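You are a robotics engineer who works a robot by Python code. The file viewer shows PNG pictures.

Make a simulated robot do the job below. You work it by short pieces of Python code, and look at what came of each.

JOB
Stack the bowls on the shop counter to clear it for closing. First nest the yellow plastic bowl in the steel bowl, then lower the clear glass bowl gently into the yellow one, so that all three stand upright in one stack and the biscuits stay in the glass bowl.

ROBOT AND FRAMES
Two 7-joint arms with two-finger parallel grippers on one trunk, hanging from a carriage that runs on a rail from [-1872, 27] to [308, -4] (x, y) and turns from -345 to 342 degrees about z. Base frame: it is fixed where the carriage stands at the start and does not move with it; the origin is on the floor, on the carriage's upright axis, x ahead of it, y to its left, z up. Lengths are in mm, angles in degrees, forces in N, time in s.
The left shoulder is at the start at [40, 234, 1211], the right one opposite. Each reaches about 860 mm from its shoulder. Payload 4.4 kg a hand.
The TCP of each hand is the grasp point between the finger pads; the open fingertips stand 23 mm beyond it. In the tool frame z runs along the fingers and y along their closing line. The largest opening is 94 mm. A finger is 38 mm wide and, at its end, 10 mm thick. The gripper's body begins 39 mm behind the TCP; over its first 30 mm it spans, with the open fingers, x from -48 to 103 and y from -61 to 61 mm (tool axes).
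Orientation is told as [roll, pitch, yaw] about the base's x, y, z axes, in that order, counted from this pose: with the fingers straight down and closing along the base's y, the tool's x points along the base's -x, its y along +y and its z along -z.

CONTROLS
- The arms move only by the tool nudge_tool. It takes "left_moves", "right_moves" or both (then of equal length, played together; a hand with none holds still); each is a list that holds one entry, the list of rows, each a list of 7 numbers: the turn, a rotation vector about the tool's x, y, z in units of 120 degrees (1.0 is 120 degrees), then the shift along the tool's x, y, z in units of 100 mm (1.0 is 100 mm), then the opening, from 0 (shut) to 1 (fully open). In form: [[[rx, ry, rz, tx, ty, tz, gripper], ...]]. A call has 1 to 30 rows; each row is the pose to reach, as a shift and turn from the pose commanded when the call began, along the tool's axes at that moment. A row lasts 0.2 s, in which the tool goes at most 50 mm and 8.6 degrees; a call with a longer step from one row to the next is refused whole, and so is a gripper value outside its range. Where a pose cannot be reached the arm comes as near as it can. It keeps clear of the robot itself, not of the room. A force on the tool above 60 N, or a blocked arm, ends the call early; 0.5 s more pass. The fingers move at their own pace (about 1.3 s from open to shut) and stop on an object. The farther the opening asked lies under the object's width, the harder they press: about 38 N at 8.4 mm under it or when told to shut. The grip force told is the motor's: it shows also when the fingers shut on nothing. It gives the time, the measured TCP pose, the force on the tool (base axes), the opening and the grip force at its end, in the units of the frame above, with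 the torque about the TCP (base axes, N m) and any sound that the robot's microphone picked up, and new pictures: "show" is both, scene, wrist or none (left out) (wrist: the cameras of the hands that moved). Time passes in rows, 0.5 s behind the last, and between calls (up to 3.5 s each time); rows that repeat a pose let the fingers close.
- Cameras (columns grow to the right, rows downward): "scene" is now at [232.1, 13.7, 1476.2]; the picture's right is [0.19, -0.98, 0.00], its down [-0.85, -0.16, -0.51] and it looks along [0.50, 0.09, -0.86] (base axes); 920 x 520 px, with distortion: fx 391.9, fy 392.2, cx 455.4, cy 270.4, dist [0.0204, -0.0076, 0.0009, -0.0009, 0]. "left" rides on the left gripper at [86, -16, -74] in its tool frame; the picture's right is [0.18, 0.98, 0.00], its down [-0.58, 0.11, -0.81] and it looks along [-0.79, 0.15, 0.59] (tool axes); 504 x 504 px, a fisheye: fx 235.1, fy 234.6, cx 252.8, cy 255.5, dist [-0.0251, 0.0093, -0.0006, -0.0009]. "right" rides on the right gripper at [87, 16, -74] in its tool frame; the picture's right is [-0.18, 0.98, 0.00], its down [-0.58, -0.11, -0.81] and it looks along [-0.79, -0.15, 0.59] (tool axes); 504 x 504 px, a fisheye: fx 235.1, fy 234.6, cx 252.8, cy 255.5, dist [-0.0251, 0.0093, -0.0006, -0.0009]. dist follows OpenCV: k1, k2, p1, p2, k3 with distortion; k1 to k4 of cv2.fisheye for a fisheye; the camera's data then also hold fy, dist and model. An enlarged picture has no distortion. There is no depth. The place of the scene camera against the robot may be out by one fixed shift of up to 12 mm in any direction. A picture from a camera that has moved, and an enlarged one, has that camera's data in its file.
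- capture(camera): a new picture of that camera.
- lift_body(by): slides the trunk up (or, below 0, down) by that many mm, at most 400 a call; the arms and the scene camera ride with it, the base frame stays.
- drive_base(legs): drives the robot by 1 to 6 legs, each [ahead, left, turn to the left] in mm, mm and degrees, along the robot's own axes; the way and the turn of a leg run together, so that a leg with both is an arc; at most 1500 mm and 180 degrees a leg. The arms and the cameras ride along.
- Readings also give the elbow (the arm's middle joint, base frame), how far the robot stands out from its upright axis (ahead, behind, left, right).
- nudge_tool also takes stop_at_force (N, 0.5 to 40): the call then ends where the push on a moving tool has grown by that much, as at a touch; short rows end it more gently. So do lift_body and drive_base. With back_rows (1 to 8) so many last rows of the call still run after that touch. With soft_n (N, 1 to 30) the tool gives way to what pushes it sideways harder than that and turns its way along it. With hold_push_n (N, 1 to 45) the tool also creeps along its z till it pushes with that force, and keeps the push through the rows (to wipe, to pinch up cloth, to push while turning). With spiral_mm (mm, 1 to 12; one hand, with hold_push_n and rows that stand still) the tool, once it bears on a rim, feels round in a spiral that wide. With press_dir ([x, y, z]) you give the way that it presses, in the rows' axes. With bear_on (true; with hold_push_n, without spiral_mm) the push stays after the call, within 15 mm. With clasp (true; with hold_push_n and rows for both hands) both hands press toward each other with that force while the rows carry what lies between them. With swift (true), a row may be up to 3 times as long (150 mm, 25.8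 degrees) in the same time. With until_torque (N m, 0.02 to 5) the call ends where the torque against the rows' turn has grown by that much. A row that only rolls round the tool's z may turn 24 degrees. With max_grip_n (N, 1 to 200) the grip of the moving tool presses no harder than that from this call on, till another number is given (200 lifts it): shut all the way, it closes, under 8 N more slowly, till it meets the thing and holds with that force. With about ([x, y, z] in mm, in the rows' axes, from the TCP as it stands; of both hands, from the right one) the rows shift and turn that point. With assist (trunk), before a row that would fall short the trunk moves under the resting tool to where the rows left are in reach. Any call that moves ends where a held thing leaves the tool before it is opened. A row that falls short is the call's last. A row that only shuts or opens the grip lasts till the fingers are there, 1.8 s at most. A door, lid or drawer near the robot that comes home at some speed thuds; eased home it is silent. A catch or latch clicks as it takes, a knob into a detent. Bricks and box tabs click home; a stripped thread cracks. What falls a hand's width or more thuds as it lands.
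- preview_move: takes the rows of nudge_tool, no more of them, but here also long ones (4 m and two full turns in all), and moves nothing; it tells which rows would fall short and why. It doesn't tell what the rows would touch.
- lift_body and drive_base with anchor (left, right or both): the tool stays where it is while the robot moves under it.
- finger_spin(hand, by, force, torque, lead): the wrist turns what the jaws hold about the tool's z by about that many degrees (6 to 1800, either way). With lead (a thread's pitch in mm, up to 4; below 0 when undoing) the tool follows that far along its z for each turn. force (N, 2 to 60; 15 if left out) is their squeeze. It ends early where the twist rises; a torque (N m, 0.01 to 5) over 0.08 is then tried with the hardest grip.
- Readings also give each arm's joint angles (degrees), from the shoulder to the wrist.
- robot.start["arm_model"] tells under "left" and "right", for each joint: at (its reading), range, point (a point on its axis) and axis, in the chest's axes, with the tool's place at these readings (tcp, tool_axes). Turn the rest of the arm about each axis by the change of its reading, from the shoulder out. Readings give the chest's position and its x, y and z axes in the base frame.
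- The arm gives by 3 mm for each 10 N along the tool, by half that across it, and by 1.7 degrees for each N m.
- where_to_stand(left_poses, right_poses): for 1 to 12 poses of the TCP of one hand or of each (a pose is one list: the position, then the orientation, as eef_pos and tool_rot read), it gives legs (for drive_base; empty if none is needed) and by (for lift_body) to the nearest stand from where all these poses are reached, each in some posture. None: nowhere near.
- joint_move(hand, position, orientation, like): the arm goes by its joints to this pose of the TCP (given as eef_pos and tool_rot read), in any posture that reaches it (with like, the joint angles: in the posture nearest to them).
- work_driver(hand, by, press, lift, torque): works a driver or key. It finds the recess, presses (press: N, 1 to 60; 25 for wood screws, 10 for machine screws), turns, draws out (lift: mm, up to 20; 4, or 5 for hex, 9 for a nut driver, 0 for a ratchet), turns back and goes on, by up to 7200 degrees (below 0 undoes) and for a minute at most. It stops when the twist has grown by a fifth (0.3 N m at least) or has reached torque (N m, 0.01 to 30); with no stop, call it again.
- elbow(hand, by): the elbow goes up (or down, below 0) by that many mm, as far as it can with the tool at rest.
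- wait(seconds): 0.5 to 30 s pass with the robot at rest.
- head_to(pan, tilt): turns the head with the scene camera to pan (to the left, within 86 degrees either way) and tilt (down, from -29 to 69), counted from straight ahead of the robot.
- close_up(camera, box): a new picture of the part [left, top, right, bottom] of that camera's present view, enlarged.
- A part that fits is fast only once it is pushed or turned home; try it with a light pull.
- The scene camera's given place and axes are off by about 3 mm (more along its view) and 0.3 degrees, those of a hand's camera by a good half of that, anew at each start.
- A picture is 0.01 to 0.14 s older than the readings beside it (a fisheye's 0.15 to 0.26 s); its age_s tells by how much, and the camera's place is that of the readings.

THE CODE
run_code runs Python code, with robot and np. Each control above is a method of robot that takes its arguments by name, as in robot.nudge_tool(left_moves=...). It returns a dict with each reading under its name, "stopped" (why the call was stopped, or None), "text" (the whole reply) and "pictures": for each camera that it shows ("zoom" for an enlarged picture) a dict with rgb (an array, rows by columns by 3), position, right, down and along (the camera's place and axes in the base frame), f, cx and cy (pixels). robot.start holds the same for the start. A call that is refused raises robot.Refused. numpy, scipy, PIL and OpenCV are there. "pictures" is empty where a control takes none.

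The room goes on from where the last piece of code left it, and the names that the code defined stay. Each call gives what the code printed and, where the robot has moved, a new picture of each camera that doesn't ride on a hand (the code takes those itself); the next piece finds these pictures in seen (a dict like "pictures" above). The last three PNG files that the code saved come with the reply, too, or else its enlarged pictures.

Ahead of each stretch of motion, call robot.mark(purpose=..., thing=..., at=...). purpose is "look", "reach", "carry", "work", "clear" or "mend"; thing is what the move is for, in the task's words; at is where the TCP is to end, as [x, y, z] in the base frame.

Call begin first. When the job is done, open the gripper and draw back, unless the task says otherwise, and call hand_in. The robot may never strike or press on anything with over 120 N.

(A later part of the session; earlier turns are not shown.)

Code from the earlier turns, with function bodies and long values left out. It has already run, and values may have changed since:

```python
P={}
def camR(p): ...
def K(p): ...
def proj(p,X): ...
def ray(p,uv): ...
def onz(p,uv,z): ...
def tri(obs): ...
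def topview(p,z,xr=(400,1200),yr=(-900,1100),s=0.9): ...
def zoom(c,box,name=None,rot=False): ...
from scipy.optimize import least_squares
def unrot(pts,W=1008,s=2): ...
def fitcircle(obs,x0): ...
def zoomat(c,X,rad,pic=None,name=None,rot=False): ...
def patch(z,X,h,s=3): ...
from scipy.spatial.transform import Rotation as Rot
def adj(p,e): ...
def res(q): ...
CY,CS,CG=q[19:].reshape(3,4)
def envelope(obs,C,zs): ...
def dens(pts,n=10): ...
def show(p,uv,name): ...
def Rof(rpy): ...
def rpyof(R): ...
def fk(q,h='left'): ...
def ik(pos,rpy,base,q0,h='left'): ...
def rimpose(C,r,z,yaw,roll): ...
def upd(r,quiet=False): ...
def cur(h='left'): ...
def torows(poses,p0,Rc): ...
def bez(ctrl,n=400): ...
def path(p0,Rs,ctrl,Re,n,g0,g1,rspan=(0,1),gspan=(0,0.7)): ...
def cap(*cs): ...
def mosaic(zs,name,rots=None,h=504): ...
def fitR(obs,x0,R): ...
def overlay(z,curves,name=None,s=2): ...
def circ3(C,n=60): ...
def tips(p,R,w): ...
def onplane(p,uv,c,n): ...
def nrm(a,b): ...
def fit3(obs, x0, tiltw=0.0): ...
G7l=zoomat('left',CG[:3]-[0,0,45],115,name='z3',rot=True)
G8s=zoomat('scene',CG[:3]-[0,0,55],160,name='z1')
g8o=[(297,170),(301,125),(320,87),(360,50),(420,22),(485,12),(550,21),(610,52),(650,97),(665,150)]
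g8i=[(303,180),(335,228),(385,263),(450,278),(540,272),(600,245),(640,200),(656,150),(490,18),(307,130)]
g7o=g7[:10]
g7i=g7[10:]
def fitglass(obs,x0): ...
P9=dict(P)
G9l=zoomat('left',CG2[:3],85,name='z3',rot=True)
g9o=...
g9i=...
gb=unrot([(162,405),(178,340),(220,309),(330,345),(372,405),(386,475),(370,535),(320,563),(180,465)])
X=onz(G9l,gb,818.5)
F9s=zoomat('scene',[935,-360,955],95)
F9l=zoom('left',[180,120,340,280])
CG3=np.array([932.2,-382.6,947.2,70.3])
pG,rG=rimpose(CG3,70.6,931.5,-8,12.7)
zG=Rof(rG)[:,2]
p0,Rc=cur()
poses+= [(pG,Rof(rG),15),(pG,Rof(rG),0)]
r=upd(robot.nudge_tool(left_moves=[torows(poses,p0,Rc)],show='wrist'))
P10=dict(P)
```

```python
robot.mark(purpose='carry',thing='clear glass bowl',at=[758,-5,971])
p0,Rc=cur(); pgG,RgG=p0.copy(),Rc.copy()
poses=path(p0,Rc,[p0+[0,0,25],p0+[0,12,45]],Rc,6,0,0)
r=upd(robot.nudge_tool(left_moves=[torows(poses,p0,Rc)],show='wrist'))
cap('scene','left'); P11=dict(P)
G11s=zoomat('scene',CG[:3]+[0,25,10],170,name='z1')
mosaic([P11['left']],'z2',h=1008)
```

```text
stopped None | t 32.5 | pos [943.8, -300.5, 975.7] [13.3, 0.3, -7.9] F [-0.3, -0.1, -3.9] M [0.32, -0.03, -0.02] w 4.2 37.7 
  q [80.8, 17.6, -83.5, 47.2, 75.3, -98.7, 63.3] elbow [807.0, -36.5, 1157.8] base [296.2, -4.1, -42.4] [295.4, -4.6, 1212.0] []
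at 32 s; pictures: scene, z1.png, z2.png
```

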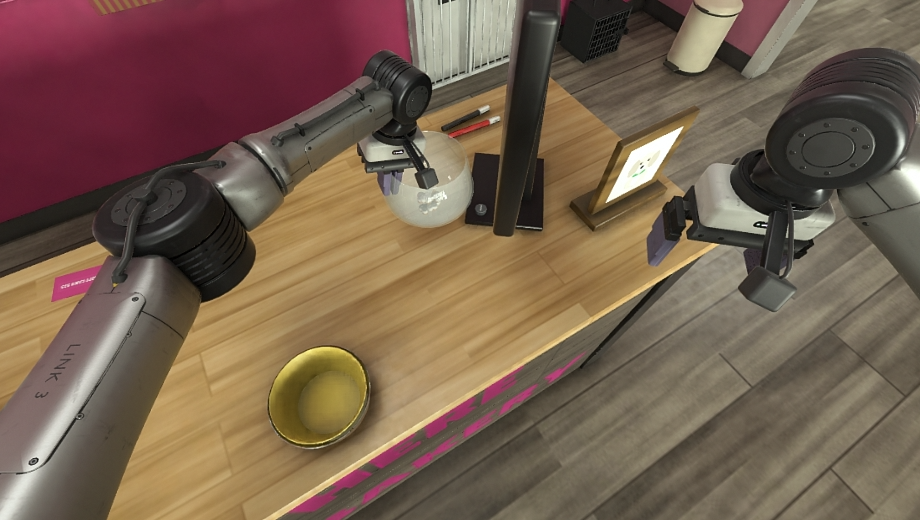

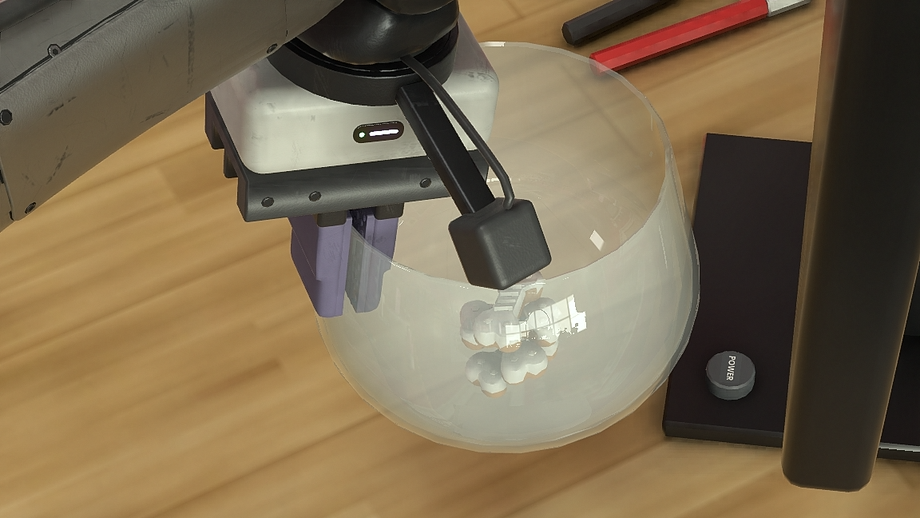

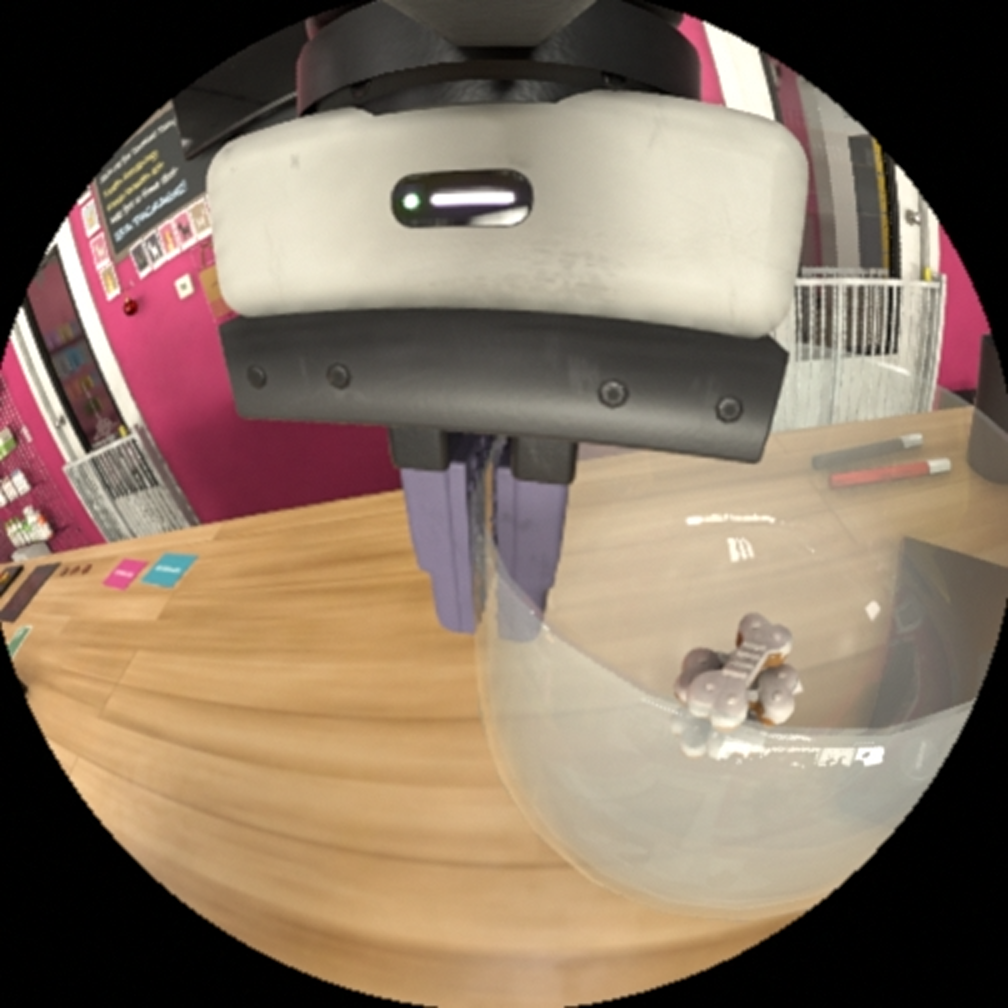

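```python
p0,Rc=cur()
a=np.radians(-8+90); c0=p0-70.6*np.array([np.cos(a),np.sin(a),0]); offT=Rc.T@(c0-p0)
Re=Rof([12.3,0,-48])
cp=path(c0,Rc,[[925,-270,1050],[790,-110,1050],[705,-49.8,1016]],Re,21,0,0,rspan=(0.05,0.95))
poses=[(c-R@offT,R,0) for c,R,g in cp]
n=np.array([0.625,0.78])
print(np.array([np.r_[c,(c[:2]-[749,-387.5])@n-85,np.hypot(*(c[:2]-[705,-50])),c[2]-116] for c,_,_ in cp]))
rows=torows(poses,p0,Rc)
t=robot.preview_move(left_moves=[rows])['text']; print(t)
if 'every row' in t:
    r=upd(robot.nudge_tool(left_moves=[rows],show='wrist'))
    cap('scene','left'); P12=dict(P)
    G12s=zoomat('scene',[705,-50,945],140,name='z1')
    mosaic([P12['left']],'z2',h=1008)
```

```text
[[ 933.8 -368.5  977.1   45.3  392.2  861.1]
 [ 933.1 -362.9  981.    49.2  387.2  865. ]
 [ 931.4 -353.5  987.2   55.5  378.7  871.2]
 [ 928.2 -340.4  994.9   63.7  366.3  878.9]
 [ 922.8 -323.8 1003.3   73.3  349.9  887.3]
 [ 914.8 -304.2 1011.7   83.6  329.6  895.7]
 [ 904.2 -282.2 1019.5   94.1  305.9  903.5]
 [ 890.9 -258.4 1026.1  104.4  279.3  910.1]
 [ 875.4 -233.7 1031.4  114.   250.5  915.4]
 [ 858.  -208.6 1035.1  122.7  220.4  919.1]
 [ 839.4 -183.8 1037.2  130.3  189.6  921.2]
 [ 819.9 -160.  1037.9  136.8  159.1  921.9]
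 [ 800.4 -137.6 1037.2  142.   129.5  921.2]
 [ 781.3 -117.2 1035.3  146.   101.7  919.3]
 [ 763.3  -99.2 1032.5  148.8   76.2  916.5]
 [ 746.8  -83.8 1029.1  150.5   53.8  913.1]
 [ 732.5  -71.3 1025.3  151.4   34.8  909.3]
 [ 720.8  -61.7 1021.7  151.5   19.7  905.7]
 [ 712.1  -55.  1018.7  151.3    8.7  902.7]
 [ 706.8  -51.1 1016.7  151.     2.1  900.7]
 [ 705.   -49.8 1016.   150.9    0.2  900. ]]
every row is in reach
stopped None | t 36.9 | pos [757.7, -0.7, 1009.8] [12.2, -0.3, -48.4] F [0.6, 0.1, -4.4] M [0.24, -0.26, 0.01] w 4.2 38.1 
  q [76.2, 69.8, -83.8, 140.0, 76.0, -100.0, 63.4] elbow [828.4, 289.5, 1177.7] base [296.3, -4.1, -42.4] [295.6, -4.8, 1212.3] []
at 37 s; pictures: scene, z1.png, z2.png
```

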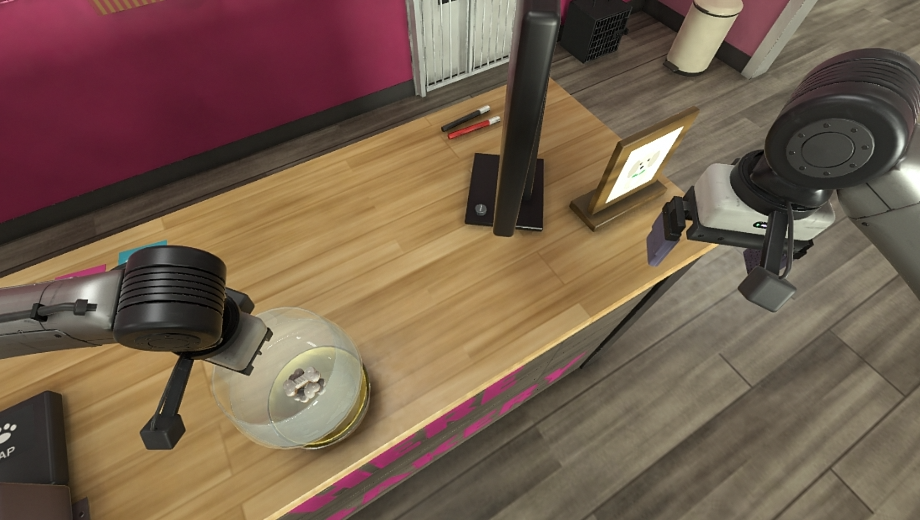

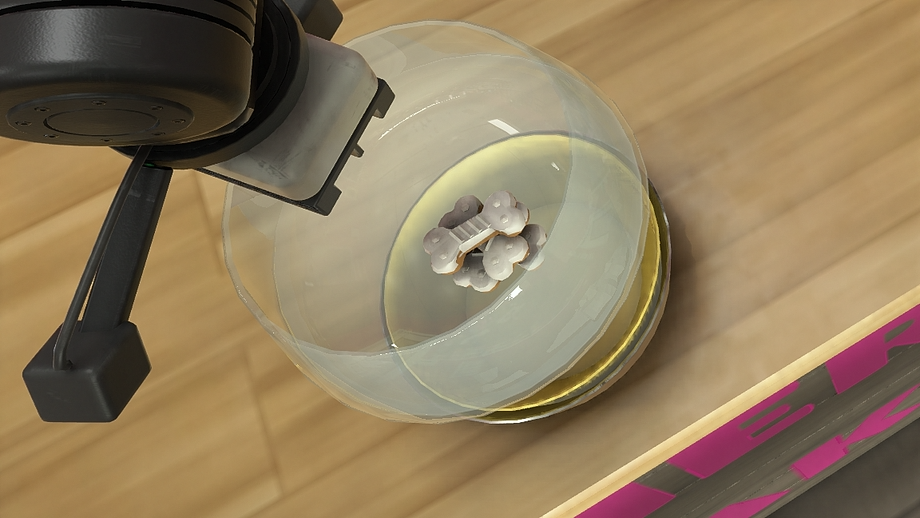

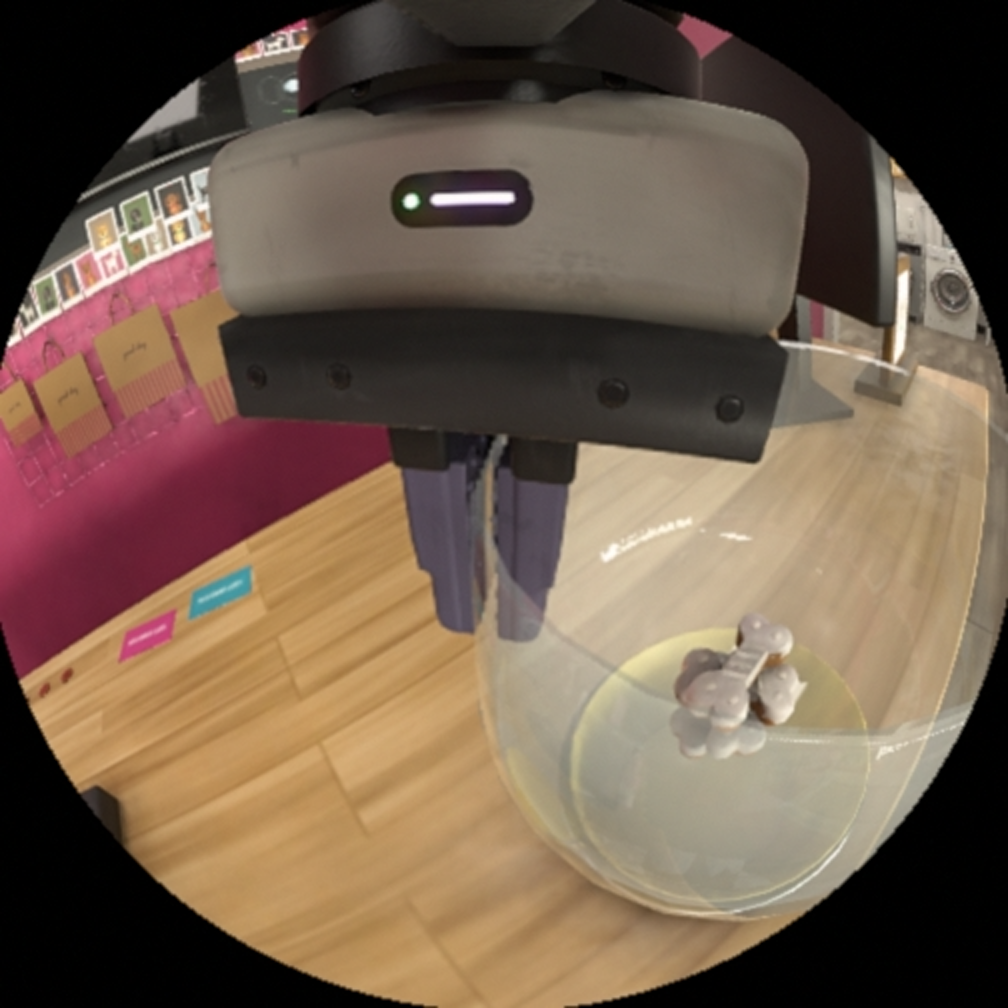

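```python
print(poses[-1][0]); print(r['text'][-400:])
y12s=[(386,290),(396,238),(425,190),(470,155),(530,136),(580,141),(625,166),(652,205),(661,250),(652,305),(622,356),(575,392),(520,410),(470,407),(425,385),(397,345)]
g12s=[(343,45),(395,24),(455,20),(510,36),(550,66),(572,110),(575,160),(223,225),(232,272),(260,318),(305,350)]
g12si=[(567,190),(545,250),(510,292),(460,328),(400,351),(345,353),(298,338)]
print(fit3([(G12s,y12s,0,70.2)],[705,-50,882],10))
print(fit3([(G12s,g12s,0,70.8),(G12s,g12si,0,68)],[705,-50,1026]))
y12l=unrot([(573,775),(588,712),(630,663),(700,631),(800,645),(850,690),(870,755),(862,820),(828,872),(780,897),(720,903),(650,885),(597,842)])
print(fit3([(P12['left'],y12l,0,70.2)],[705,-50,882],10))
X=onz(P12['left'],y12l,881.5); print(least_squares(lambda q:np.hypot(X[:,0]-q[0],X[:,1]-q[1])-q[2],[705,-50,70]).x)
p0,Rc=cur(); print('cam in tool',Rc.T@(P12['left']['position']-p0), 'glass axis at TCP level',p0+Rc@offT)
nT=RgG.T@np.array([0,0,1.]); print('axis if rigid',np.degrees(Rc@nT))
G12z=zoomat('scene',[705,-50,960],105,name='z1')
G12l=zoom('left',[60,45,270,210],'z2',True)
```

```text
[ 757.5   -2.7 1014.8]
4.3, -115.1, 60.8]
right_elbow: [243.9, -570.7, 1150.1]
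left joints allow a turn about the tool's z of: [230.0, -110.0]
trunk travel left (down, up): [-349.0, 421.0]
robot x, y, heading: [296.3, -4.1, -42.4]
stands out: [564.0, 94.0, 641.0, 534.0]
chest position: [295.6, -4.8, 1212.3]
chest axes: [[0.741, -0.6715, -0.0002], [0.6715, 0.741, -0.0001], [0.0002, 0.0, 1.0]]
head pan, tilt: [10.7, 59.4]
(array([701.1, -52. , 884.7,  -0. ,  -0. ]), array([-0.3,  0.9,  1.7,  0.8, -0.2, -1.1, -1. , -0.5, -0. ,  1. ,  1.6,  0.5, -0.2, -0.7, -0.5, -1.1, -0.2, -0.1]))
(array([ 707. ,  -46.2, 1024.7,   -1.9,    0.9]), array([-0.4,  0.1, -0.1, -0. ,  0.8,  0.1, -1.4,  0.6, -0.1, -0.4, -0.2, -0.3,  0.7,  0.2, -0.2,  0.1,  0.1,  0. , -0. ,  0. ]))
(array([699.7, -48.9, 879.3,  -0. ,  -0. ]), array([ 0.3,  0.2,  0.1,  0.8, -0.2, -1.4, -2.1,  1.4,  3.9,  2. , -0.9, -1.7, -0.7, -0.1, -0.1]))
[699.1 -47.7  69.5]
cam in tool [ 86.4 -15.1 -73. ] glass axis at TCP level [ 704.8  -47.5 1011.2]
axis if rigid [ 0.5  0.5 57.3]
at 37 s; pictures: z1.png, z2.png
```

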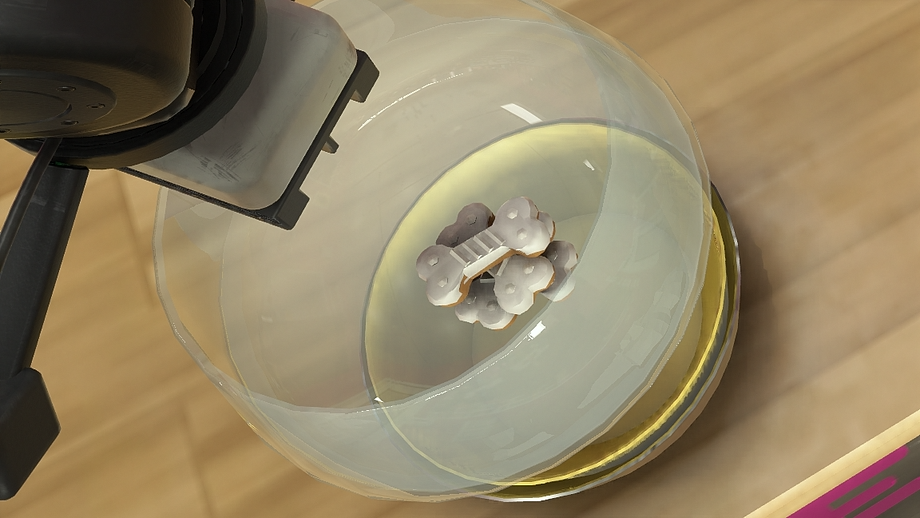

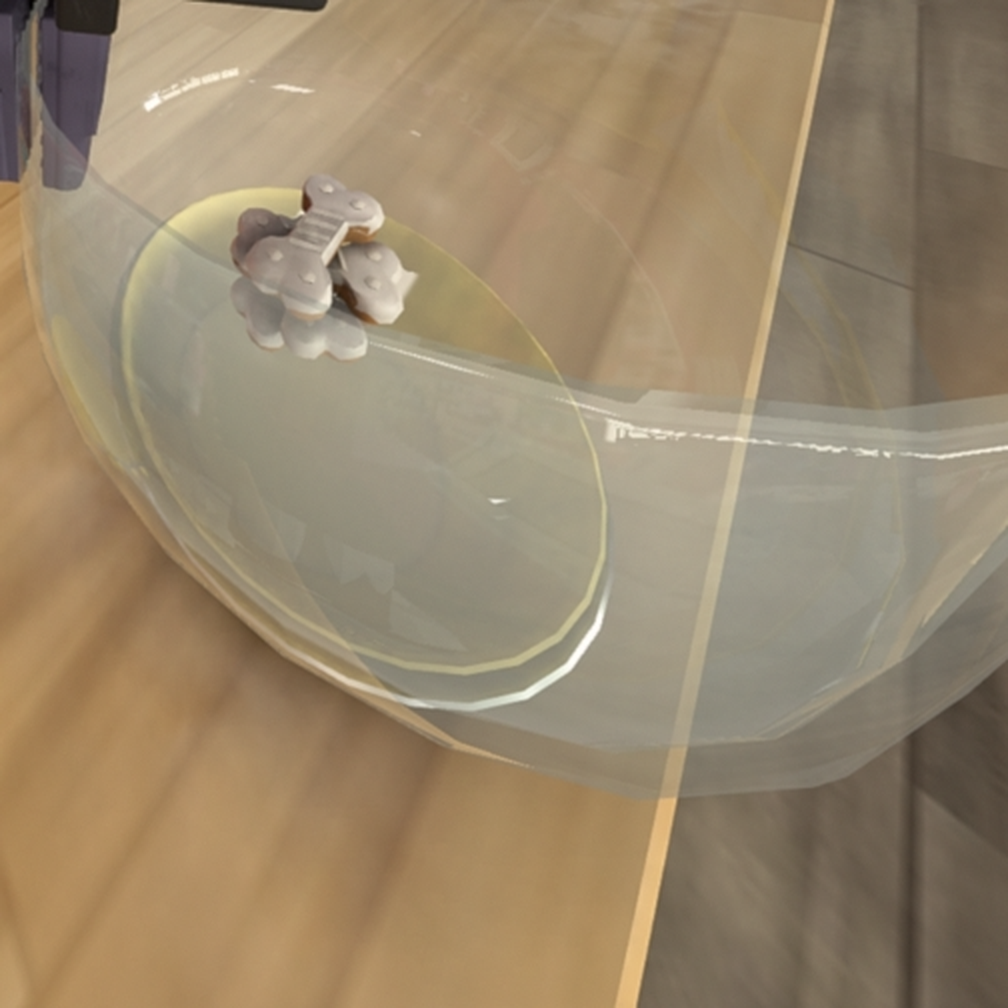

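```python
PH=np.array([0,32,40,48,56,64,72,132.]); PR=np.array([43,72,78.3,83,84.8,84.8,83.7,70.4])
hh=np.arange(0,132.1,1); rr=np.interp(hh,PH,PR)
def silres(p,uv,c,n):
    d=ray(p,uv); out=[]
    cs=c[None]-(132-hh)[:,None]*n
    for di in d:
        t=((cs-p['position'])@n)/(di@n); X=p['position']+t[:,None]*di
        e=np.linalg.norm(X-cs,axis=1)-rr; e[t<0]=1e3; out.append(e.min())
    return out
def fitG(sils,rims,x0,tw=0.0):
    def res(q):
        n=nrm(q[3],q[4]); out=[]
        for p,uv in sils: out+=silres(p,uv,q[:3],n)
        for p,uv,R in rims: out+=list(np.linalg.norm(onplane(p,uv,q[:3],n)-q[:3],axis=1)-R)
        return out+[q[3]*tw,q[4]*tw]
    s=least_squares(res,np.r_[x0[:3],0,0],loss='soft_l1'); n=nrm(*s.x[3:])
    return s.x,'seat',s.x[:3]-104*n,np.round(s.fun,1)
sil_s=[(520,42),(560,62),(600,90),(630,128),(646,175),(648,220),(638,270),(615,318),(580,360),(535,394),(490,414),(430,423),(380,417),(330,395),(300,370)]
sil_l=unrot([(22,200),(24,270),(42,350),(78,430),(130,510),(200,590),(280,650),(370,705),(450,747),(650,798),(810,789),(850,776),(1000,688)])
rim_l=unrot([(90,168),(130,205),(190,248),(400,336),(520,371),(620,396),(760,420),(930,432)])
print(fitG([(G12s,sil_s)],[(G12s,g12s,70.6),(G12s,g12si,68)],[705,-48,1026]))
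print(fitG([(G12l,sil_l)],[(G12l,rim_l,68)],[705,-48,1026]))
print(fitG([(G12l,sil_l)],[(G12l,rim_l,68)],[705,-48,1026],2))
print(fitG([(G12l,sil_l),(G12s,sil_s)],[(G12l,rim_l,68),(G12s,g12s,70.6),(G12s,g12si,68)],[705,-48,1026]))
y12z=unrot([(122,340),(130,270),(165,220),(220,192),(280,188),(420,235),(490,290),(550,360),(590,435),(608,510),(604,575),(585,615),(560,643),(520,665),(465,675),(400,666),(330,640),(250,580),(185,505),(140,425)])
print(fit3([(G12l,y12z,0,70.2)],[705,-50,882],10))
```

```text
(array([ 706.1,  -46.8, 1027. ,   -0.9,   -0.2]), 'seat', array([707.7, -46.4, 923. ]), array([-0.2,  0. , -0. ,  0.2, -0.3, -0.3, -0.2,  0.1,  0.1,  0.3,  0.4, -0.1,  0.1,  0.2,  0.2, -0. ,  0.6,  0.2, -0. ,  0.5, -0.3, -1.7, -0. , -0.7, -0.8,
       -0.2, -0.7,  0.6,  0.3,  0. ,  0.4,  0.2, -0.3, -0. , -0. ]))
(array([ 707.5,  -46.3, 1029.3,   -0.4,    0.6]), 'seat', array([708.2, -47.4, 925.3]), array([-0.5,  0.1,  0.2,  0.2,  0.2,  0.4, -0.3, -0.5, -0.1, -0. ,  0.1,  0. ,  0.1, -0.1,  0.2,  0.4, -0.3, -0.3, -0.1,  0.1,  0.3, -0. ,  0. ]))
(array([ 707.7,  -46.7, 1027.9,   -0.1,    0.2]), 'seat', array([708. , -47.1, 923.9]), array([-0.2,  0.3,  0.2,  0.1,  0. ,  0.2, -0.5, -0.7, -0.3, -0.1,  0.1,  0.1,  0.4, -0.1,  0.2,  0.4, -0.3, -0.3,  0. ,  0.3,  0.5, -0.3,  0.4]))
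(array([ 706.3,  -47.1, 1027.2,   -0.9,   -0.3]), 'seat', array([707.9, -46.6, 923.2]), array([ 0.2,  0.4,  0.2, -0.1, -0.3, -0.2, -1. , -1.2, -0.8, -0.6, -0.3, -0.4, -0.1, -0.5, -0.3, -0.3,  0. , -0.4, -0.3, -0.1,  0.2,  0.3,  0.6,  0.7,  0.2,
        0.4,  0.4,  0.4,  0.4,  0.4,  0.4, -0.9, -1.1, -0.9, -0.8, -0.6, -0.3,  0.2, -0.2, -0.4,  0.2, -0.5, -1.8,  0. , -0.5, -0.5,  0.2, -0.7,  0.8,  0.6,
        0.4,  0.8,  0.6,  0.1, -0. , -0. ]))
(array([702.5, -48.9, 879.4,  -0. ,  -0. ]), array([-0.4,  1.1,  1.1,  0.4, -0.8, -0.4, -0.6, -0.2,  0.1,  0.2,  0.4,  0.3,  0.2,  0.1,  0.1, -0. ,  0.2, -0.5, -1. , -0.5, -0.1, -0.1]))
at 37 s; pictures: none, as the robot has not moved
```

```python
p0,Rc=cur()
dz=[1.5,5,10,15,20,24.5,28.5,31.5,33.7,35.3]+list(35.3+1.2*np.arange(1,14))
poses=[]
for z in dz:
    w=min(1,z/24); w=0.5-0.5*np.cos(np.pi*w)
    poses.append((p0+[-5.0*w,-3.0*w,-z],Rot.from_euler('y',0.3*w,degrees=True).as_matrix()@Rc,0))
r=upd(robot.nudge_tool(left_moves=[torows(poses,p0,Rc)],stop_at_force=3,show='wrist'))
print(r['text'][-250:])
cap('scene','left'); P13=dict(P)
G13s=zoomat('scene',[705,-50,920],125,name='z1')
mosaic([P13['left']],'z2',h=1008)
```

```text
stopped stopped in row 16 (left hand): the force on the tool changed by as much as was asked; the commanded pose now lies on the row's line, as far along as the tool got | t 40.7 | pos [754.7, -3.4, 971.3] [12.1, -0.4, -48.2] F [0.1, 0.6, -4.7] M [0.14, -0.23, 0.01] w 4.2 38.2 
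  q [71.3, 68.3, -86.4, 138.7, 69.4, -96.9, 64.5] elbow [827.3, 281.1, 1156.8] base [296.2, -4.1, -42.4] [295.7, -4.8, 1212.3] []
15, -0.0001], [0.6715, 0.741, -0.0001], [0.0001, 0.0, 1.0]]
head pan, tilt: [10.7, 59.4]
stopped in row 16 (left hand): the force on the tool changed by as much as was asked; the commanded pose now lies on the row's line, as far along as the tool got
at 41 s; pictures: scene, z1.png, z2.png
```

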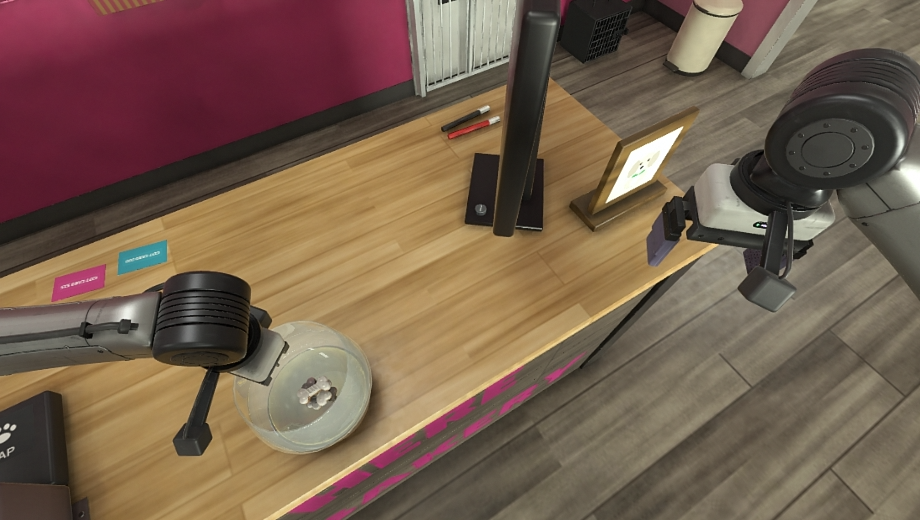

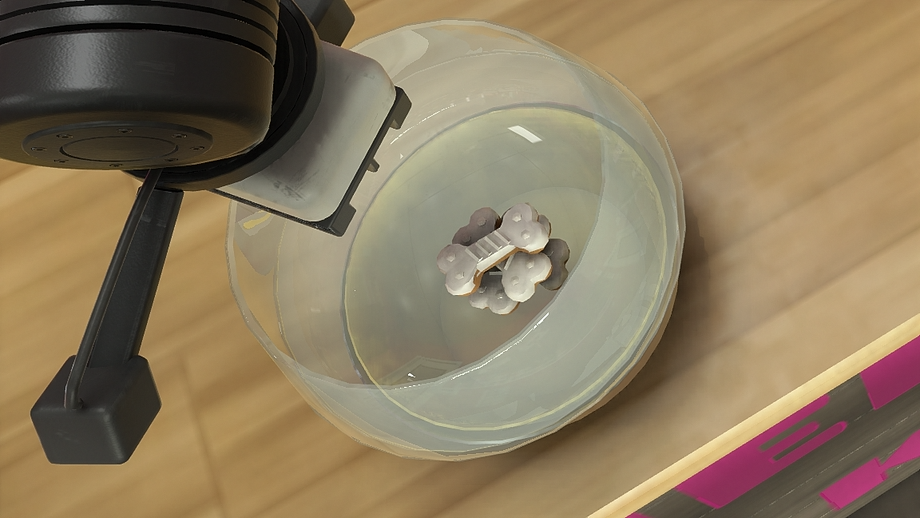

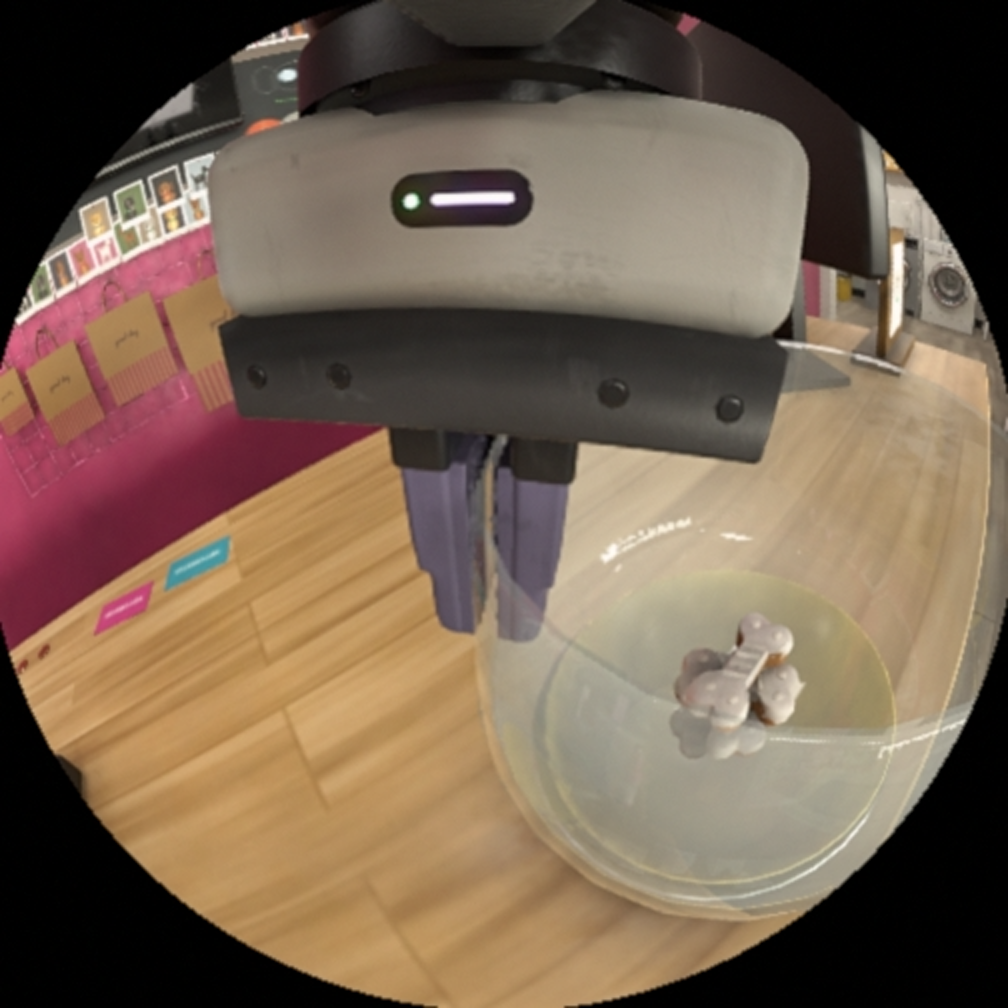

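```python
y13s=[(345,290),(357,230),(390,175),(440,131),(510,108),(570,111),(620,137),(655,185),(666,240),(657,298),(626,355),(580,401),(515,426),(450,426),(395,403),(358,355)]
g13s=[(343,45),(395,26),(455,20),(520,38),(570,72),(598,115),(606,160),(227,240),(235,290),(262,340)]
g13si=[(600,205),(578,265),(540,315),(490,355),(430,381),(370,386),(320,375)]
sil13=[(560,48),(610,76),(650,115),(676,165),(686,220),(680,275),(655,335),(615,388),(565,430),(510,453),(450,461),(390,452),(340,425),(305,395)]
print(fit3([(G13s,y13s,0,70.2)],[705,-50,882],10))
X=onz(G13s,y13s,881.5); print(least_squares(lambda q:np.hypot(X[:,0]-q[0],X[:,1]-q[1])-q[2],[705,-50,70]).x)
print(fitG([(G13s,sil13)],[(G13s,g13s,70.6),(G13s,g13si,68)],[705,-48,986]))
G13l=zoom('left',[60,45,270,210],'z2',True)
print(fitG([(G13l,sil_l)],[(G13l,rim_l,68)],[705,-48,986],2))
overlay(G13l,[(circ3([702.5,-48.9,879.4,70.2]),(255,0,0))],'z1')
```

```text
(array([701.6, -51.6, 886.1,  -0. ,  -0. ]), array([-0.4,  0.3,  0.6,  1.2, -0.1, -0.2, -0.5, -0.5, -0.3,  0.3,  0.5,  1.6,  0.1, -0.6, -0.3, -0.6, -0.1, -0. ]))
[703.4 -50.8  70.8]
(array([702.9, -49.2, 986. ,  -0.2,   1.2]), 'seat', array([703.3, -51.3, 882. ]), array([ 0.7, -0.2, -0.5, -0.6,  0. ,  0.3, -0. ,  0.2,  1.3,  0.8,  0.2,  0.1, -0.6, -0.2,  3.7,  1.8,  0.1, -2.2, -1.5, -0.5, -0.9,  0.1, -0.7, -1.1,  0.7,
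        0.7,  0.2, -0. , -0. , -0.5, -0.4, -0. ,  0. ]))
(array([702.9, -51.4, 989.7,  -0.1,   0.2]), 'seat', array([703.1, -51.7, 885.7]), array([-0.2,  0.2,  0.2,  0.1,  0. ,  0.2, -0.5, -0.7, -0.3, -0.1,  0.1,  0.1,  0.4, -0. ,  0.2,  0.4, -0.3, -0.3, -0. ,  0.3,  0.5, -0.2,  0.4]))
at 41 s; pictures: z2.png, z1.png
```

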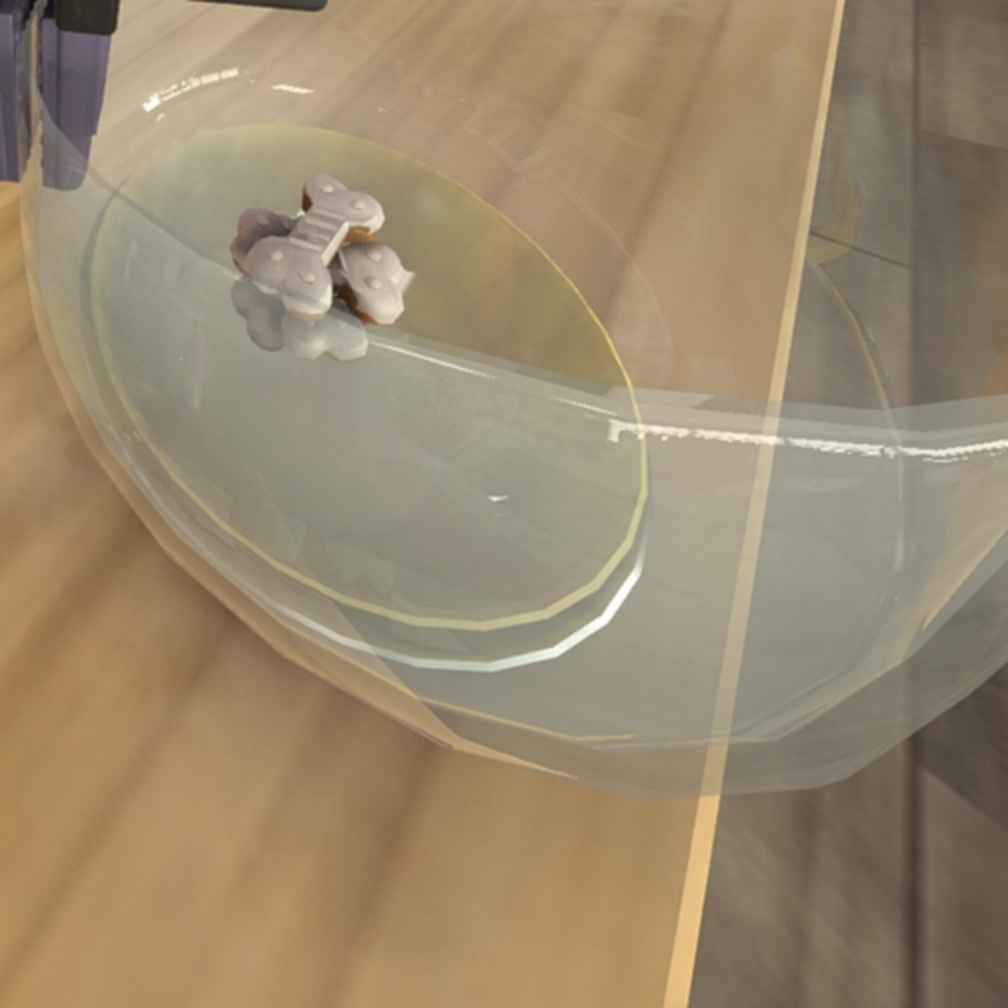

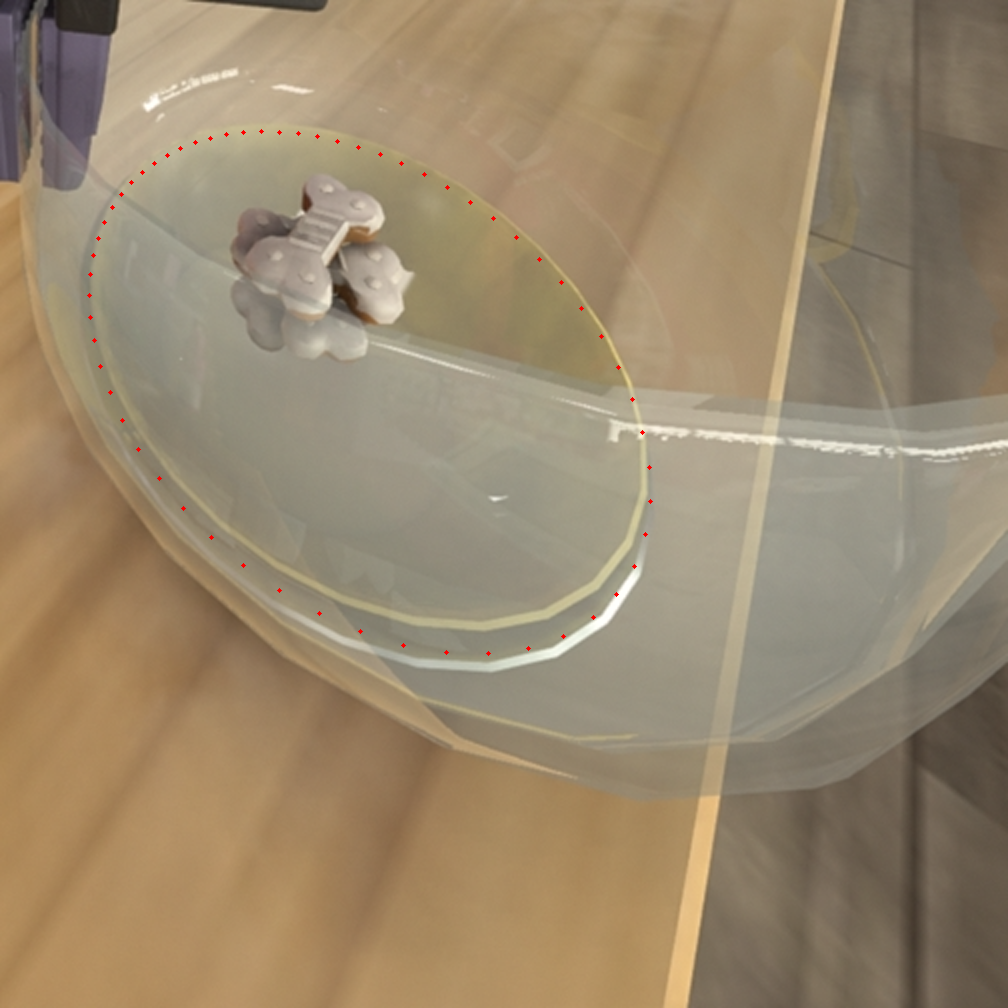

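```python
y13z=unrot([(93,290),(103,220),(140,168),(200,133),(280,124),(370,143),(450,180),(530,237),(590,305),(630,378),(648,480),(636,550),(602,593),(550,620),(485,632),(410,623),(340,603),(250,551),(170,470),(112,375)])
print(fit3([(G13l,y13z,0,70.2)],[705,-50,882],10))
p0,Rc=cur()
poses=[(p0+[0,0,-z],Rc,0) for z in (0.8,1.6,2.4,3.0,3.0,3.0,3.0)]
r=upd(robot.nudge_tool(left_moves=[torows(poses,p0,Rc)]))
```

```text
(array([703.4, -51.6, 881.4,  -0. ,  -0. ]), array([-0.2,  0.3, -0.1,  0.5,  0.2, -0.6, -0.5,  0.3,  0.2, -0. , -0.3,  0.3,  0.3, -0. , -0. , -0.2,  0.2,  0.3, -0.4, -0.2, -0. , -0. ]))
stopped None | t 42.2 | pos [752.6, -5.0, 969.5] [11.8, -0.3, -48.3] F [2.6, 0.6, 1.4] M [0.11, -0.09, 0.02] w 4.2 37.9 
  q [71.1, 68.2, -86.4, 138.7, 69.4, -96.5, 64.5] elbow [825.3, 282.3, 1158.4] base [296.3, -4.1, -42.4] [296.3, -4.6, 1212.3] [('left_mean force', [2.59, 1.09, 1.55]), ('right_mean force', [-0.58, 0.0, 0.41])]
at 42 s; pictures: scene
```

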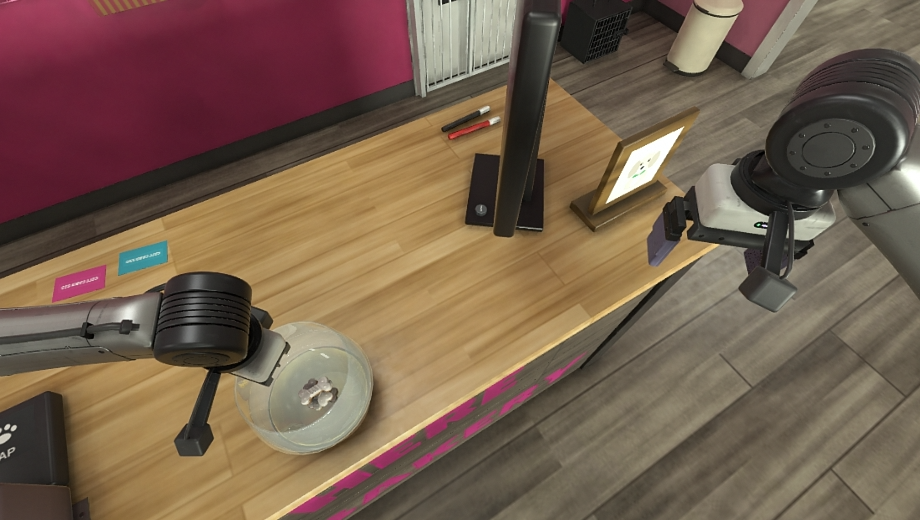

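```python
p0,Rc=cur()
end=np.array([805,60,1090.])
robot.mark(purpose='clear',thing='clear glass bowl',at=[float(x) for x in end])
r=upd(robot.nudge_tool(left_moves=[torows([(p0,Rc,14),(p0,Rc,40)],p0,Rc)],show='wrist'))
cap('scene','left'); P14=dict(P)
G14s=zoomat('scene',[705,-50,920],125,name='z1')
mosaic([P14['left']],'z2',h=1008)
p0,Rc=cur(); zt=Rc[:,2]
poses=path(p0,Rc,[p0-zt*70,p0-zt*105,end],Rof([0,0,-48]),11,40,94,rspan=(0.45,1),gspan=(0.5,1))
rows=torows(poses,p0,Rc); print(np.array([np.r_[p,Rc.T@(p-p0),g] for p,_,g in poses]))
print(robot.preview_move(left_moves=[rows])['text'])
```

```text
stopped None | t 44.6 | pos [754.2, -5.5, 970.7] [11.9, -0.5, -48.4] F [0.0, -0.1, 0.6] M [0.0, -0.03, -0.01] w 40.2 0.0 
  q [71.1, 68.1, -86.3, 138.7, 69.4, -96.6, 64.6] elbow [826.2, 281.8, 1159.9] base [296.3, -4.1, -42.4] [295.9, -4.8, 1212.3] [('left_mean force', [-0.05, 0.09, -0.57]), ('right_mean force', [-0.03, 0.1, -0.09])]
[[ 753.6   -6.   974.2    0.     0.    -3.6   40. ]
 [ 752.    -7.3  984.6    0.     0.   -14.2   40. ]
 [ 749.5   -9.2 1001.     0.1    0.4  -30.8   40. ]
 [ 747.5  -10.4 1022.2    0.4    2.6  -52.1   40. ]
 [ 749.1   -7.2 1046.2    1.5   10.8  -74.9   40. ]
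 [ 758.6    4.9 1066.1    4.    29.6  -91.3   44.9]
 [ 772.3   21.4 1077.6    7.2   52.7  -98.2   54.7]
 [ 785.4   37.  1083.9   10.1   73.8 -100.3   64.5]
 [ 795.9   49.4 1087.5   12.3   90.3 -100.5   74.4]
 [ 802.7   57.3 1089.4   13.7  100.8 -100.2   84.2]
 [ 805.    60.  1090.    14.2  104.4 -100.1   94. ]]
every row is in reach
at 45 s; pictures: scene, z1.png, z2.png
```

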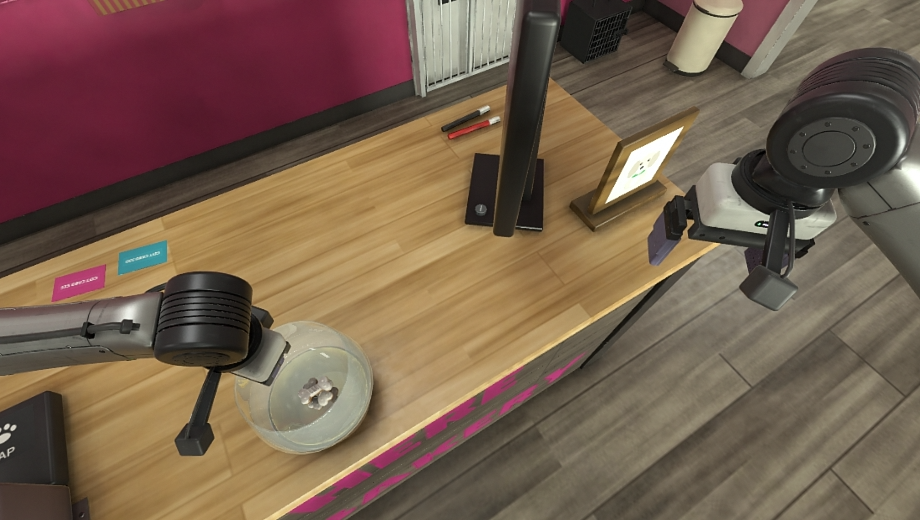

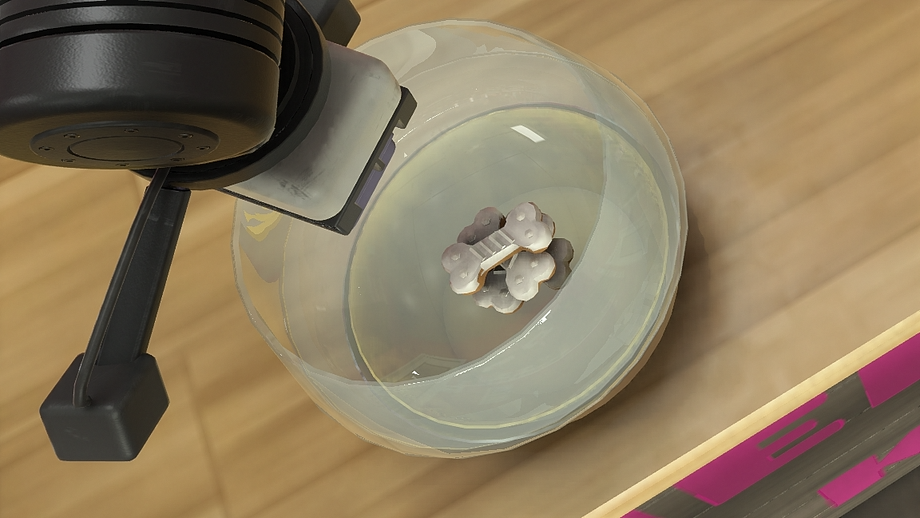

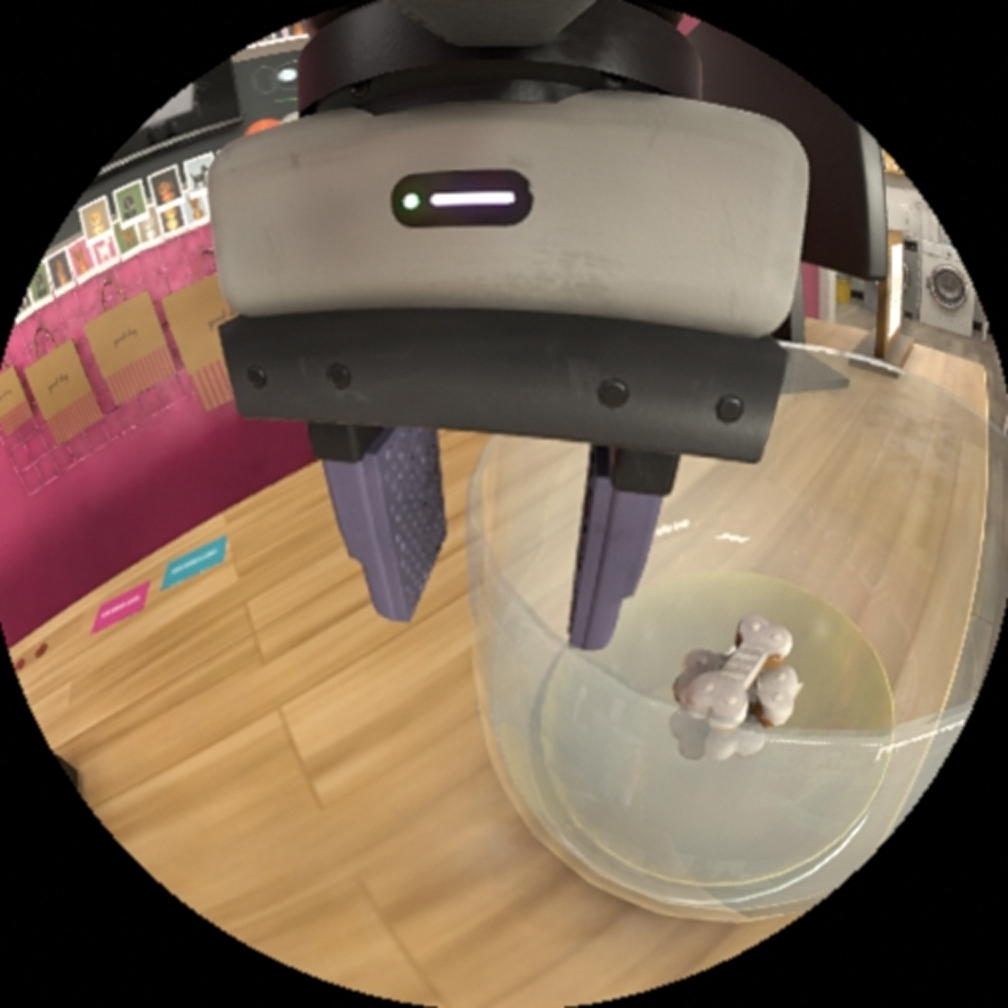

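```python
r=upd(robot.nudge_tool(left_moves=[rows],show='wrist'))
print(r['text'][-200:])
cap('scene','left','right'); P15=dict(P)
G15s=zoomat('scene',[705,-50,920],125,name='z1')
mosaic([P15['left']],'z2',h=1008)
G15l=zoomat('left',[704,-51,890],80,name='z3',rot=True)
```

```text
stopped None | t 47.2 | pos [803.5, 61.3, 1087.0] [0.2, 0.4, -47.9] F [0.1, 0.5, 0.6] M [0.0, 0.03, -0.03] w 94.0 0.1 
  q [80.5, 86.9, -72.6, 134.3, 95.3, -96.3, 41.9] elbow [773.1, 384.5, 1214.1] base [296.3, -4.1, -42.4] [295.9, -4.9, 1212.3] []
, -42.4]
stands out: [566.0, 94.0, 678.0, 534.0]
chest position: [295.9, -4.9, 1212.3]
chest axes: [[0.741, -0.6716, 0.0001], [0.6716, 0.741, -0.0001], [0.0, 0.0001, 1.0]]
head pan, tilt: [10.7, 59.4]
at 47 s; pictures: scene, z1.png, z2.png, z3.png
```

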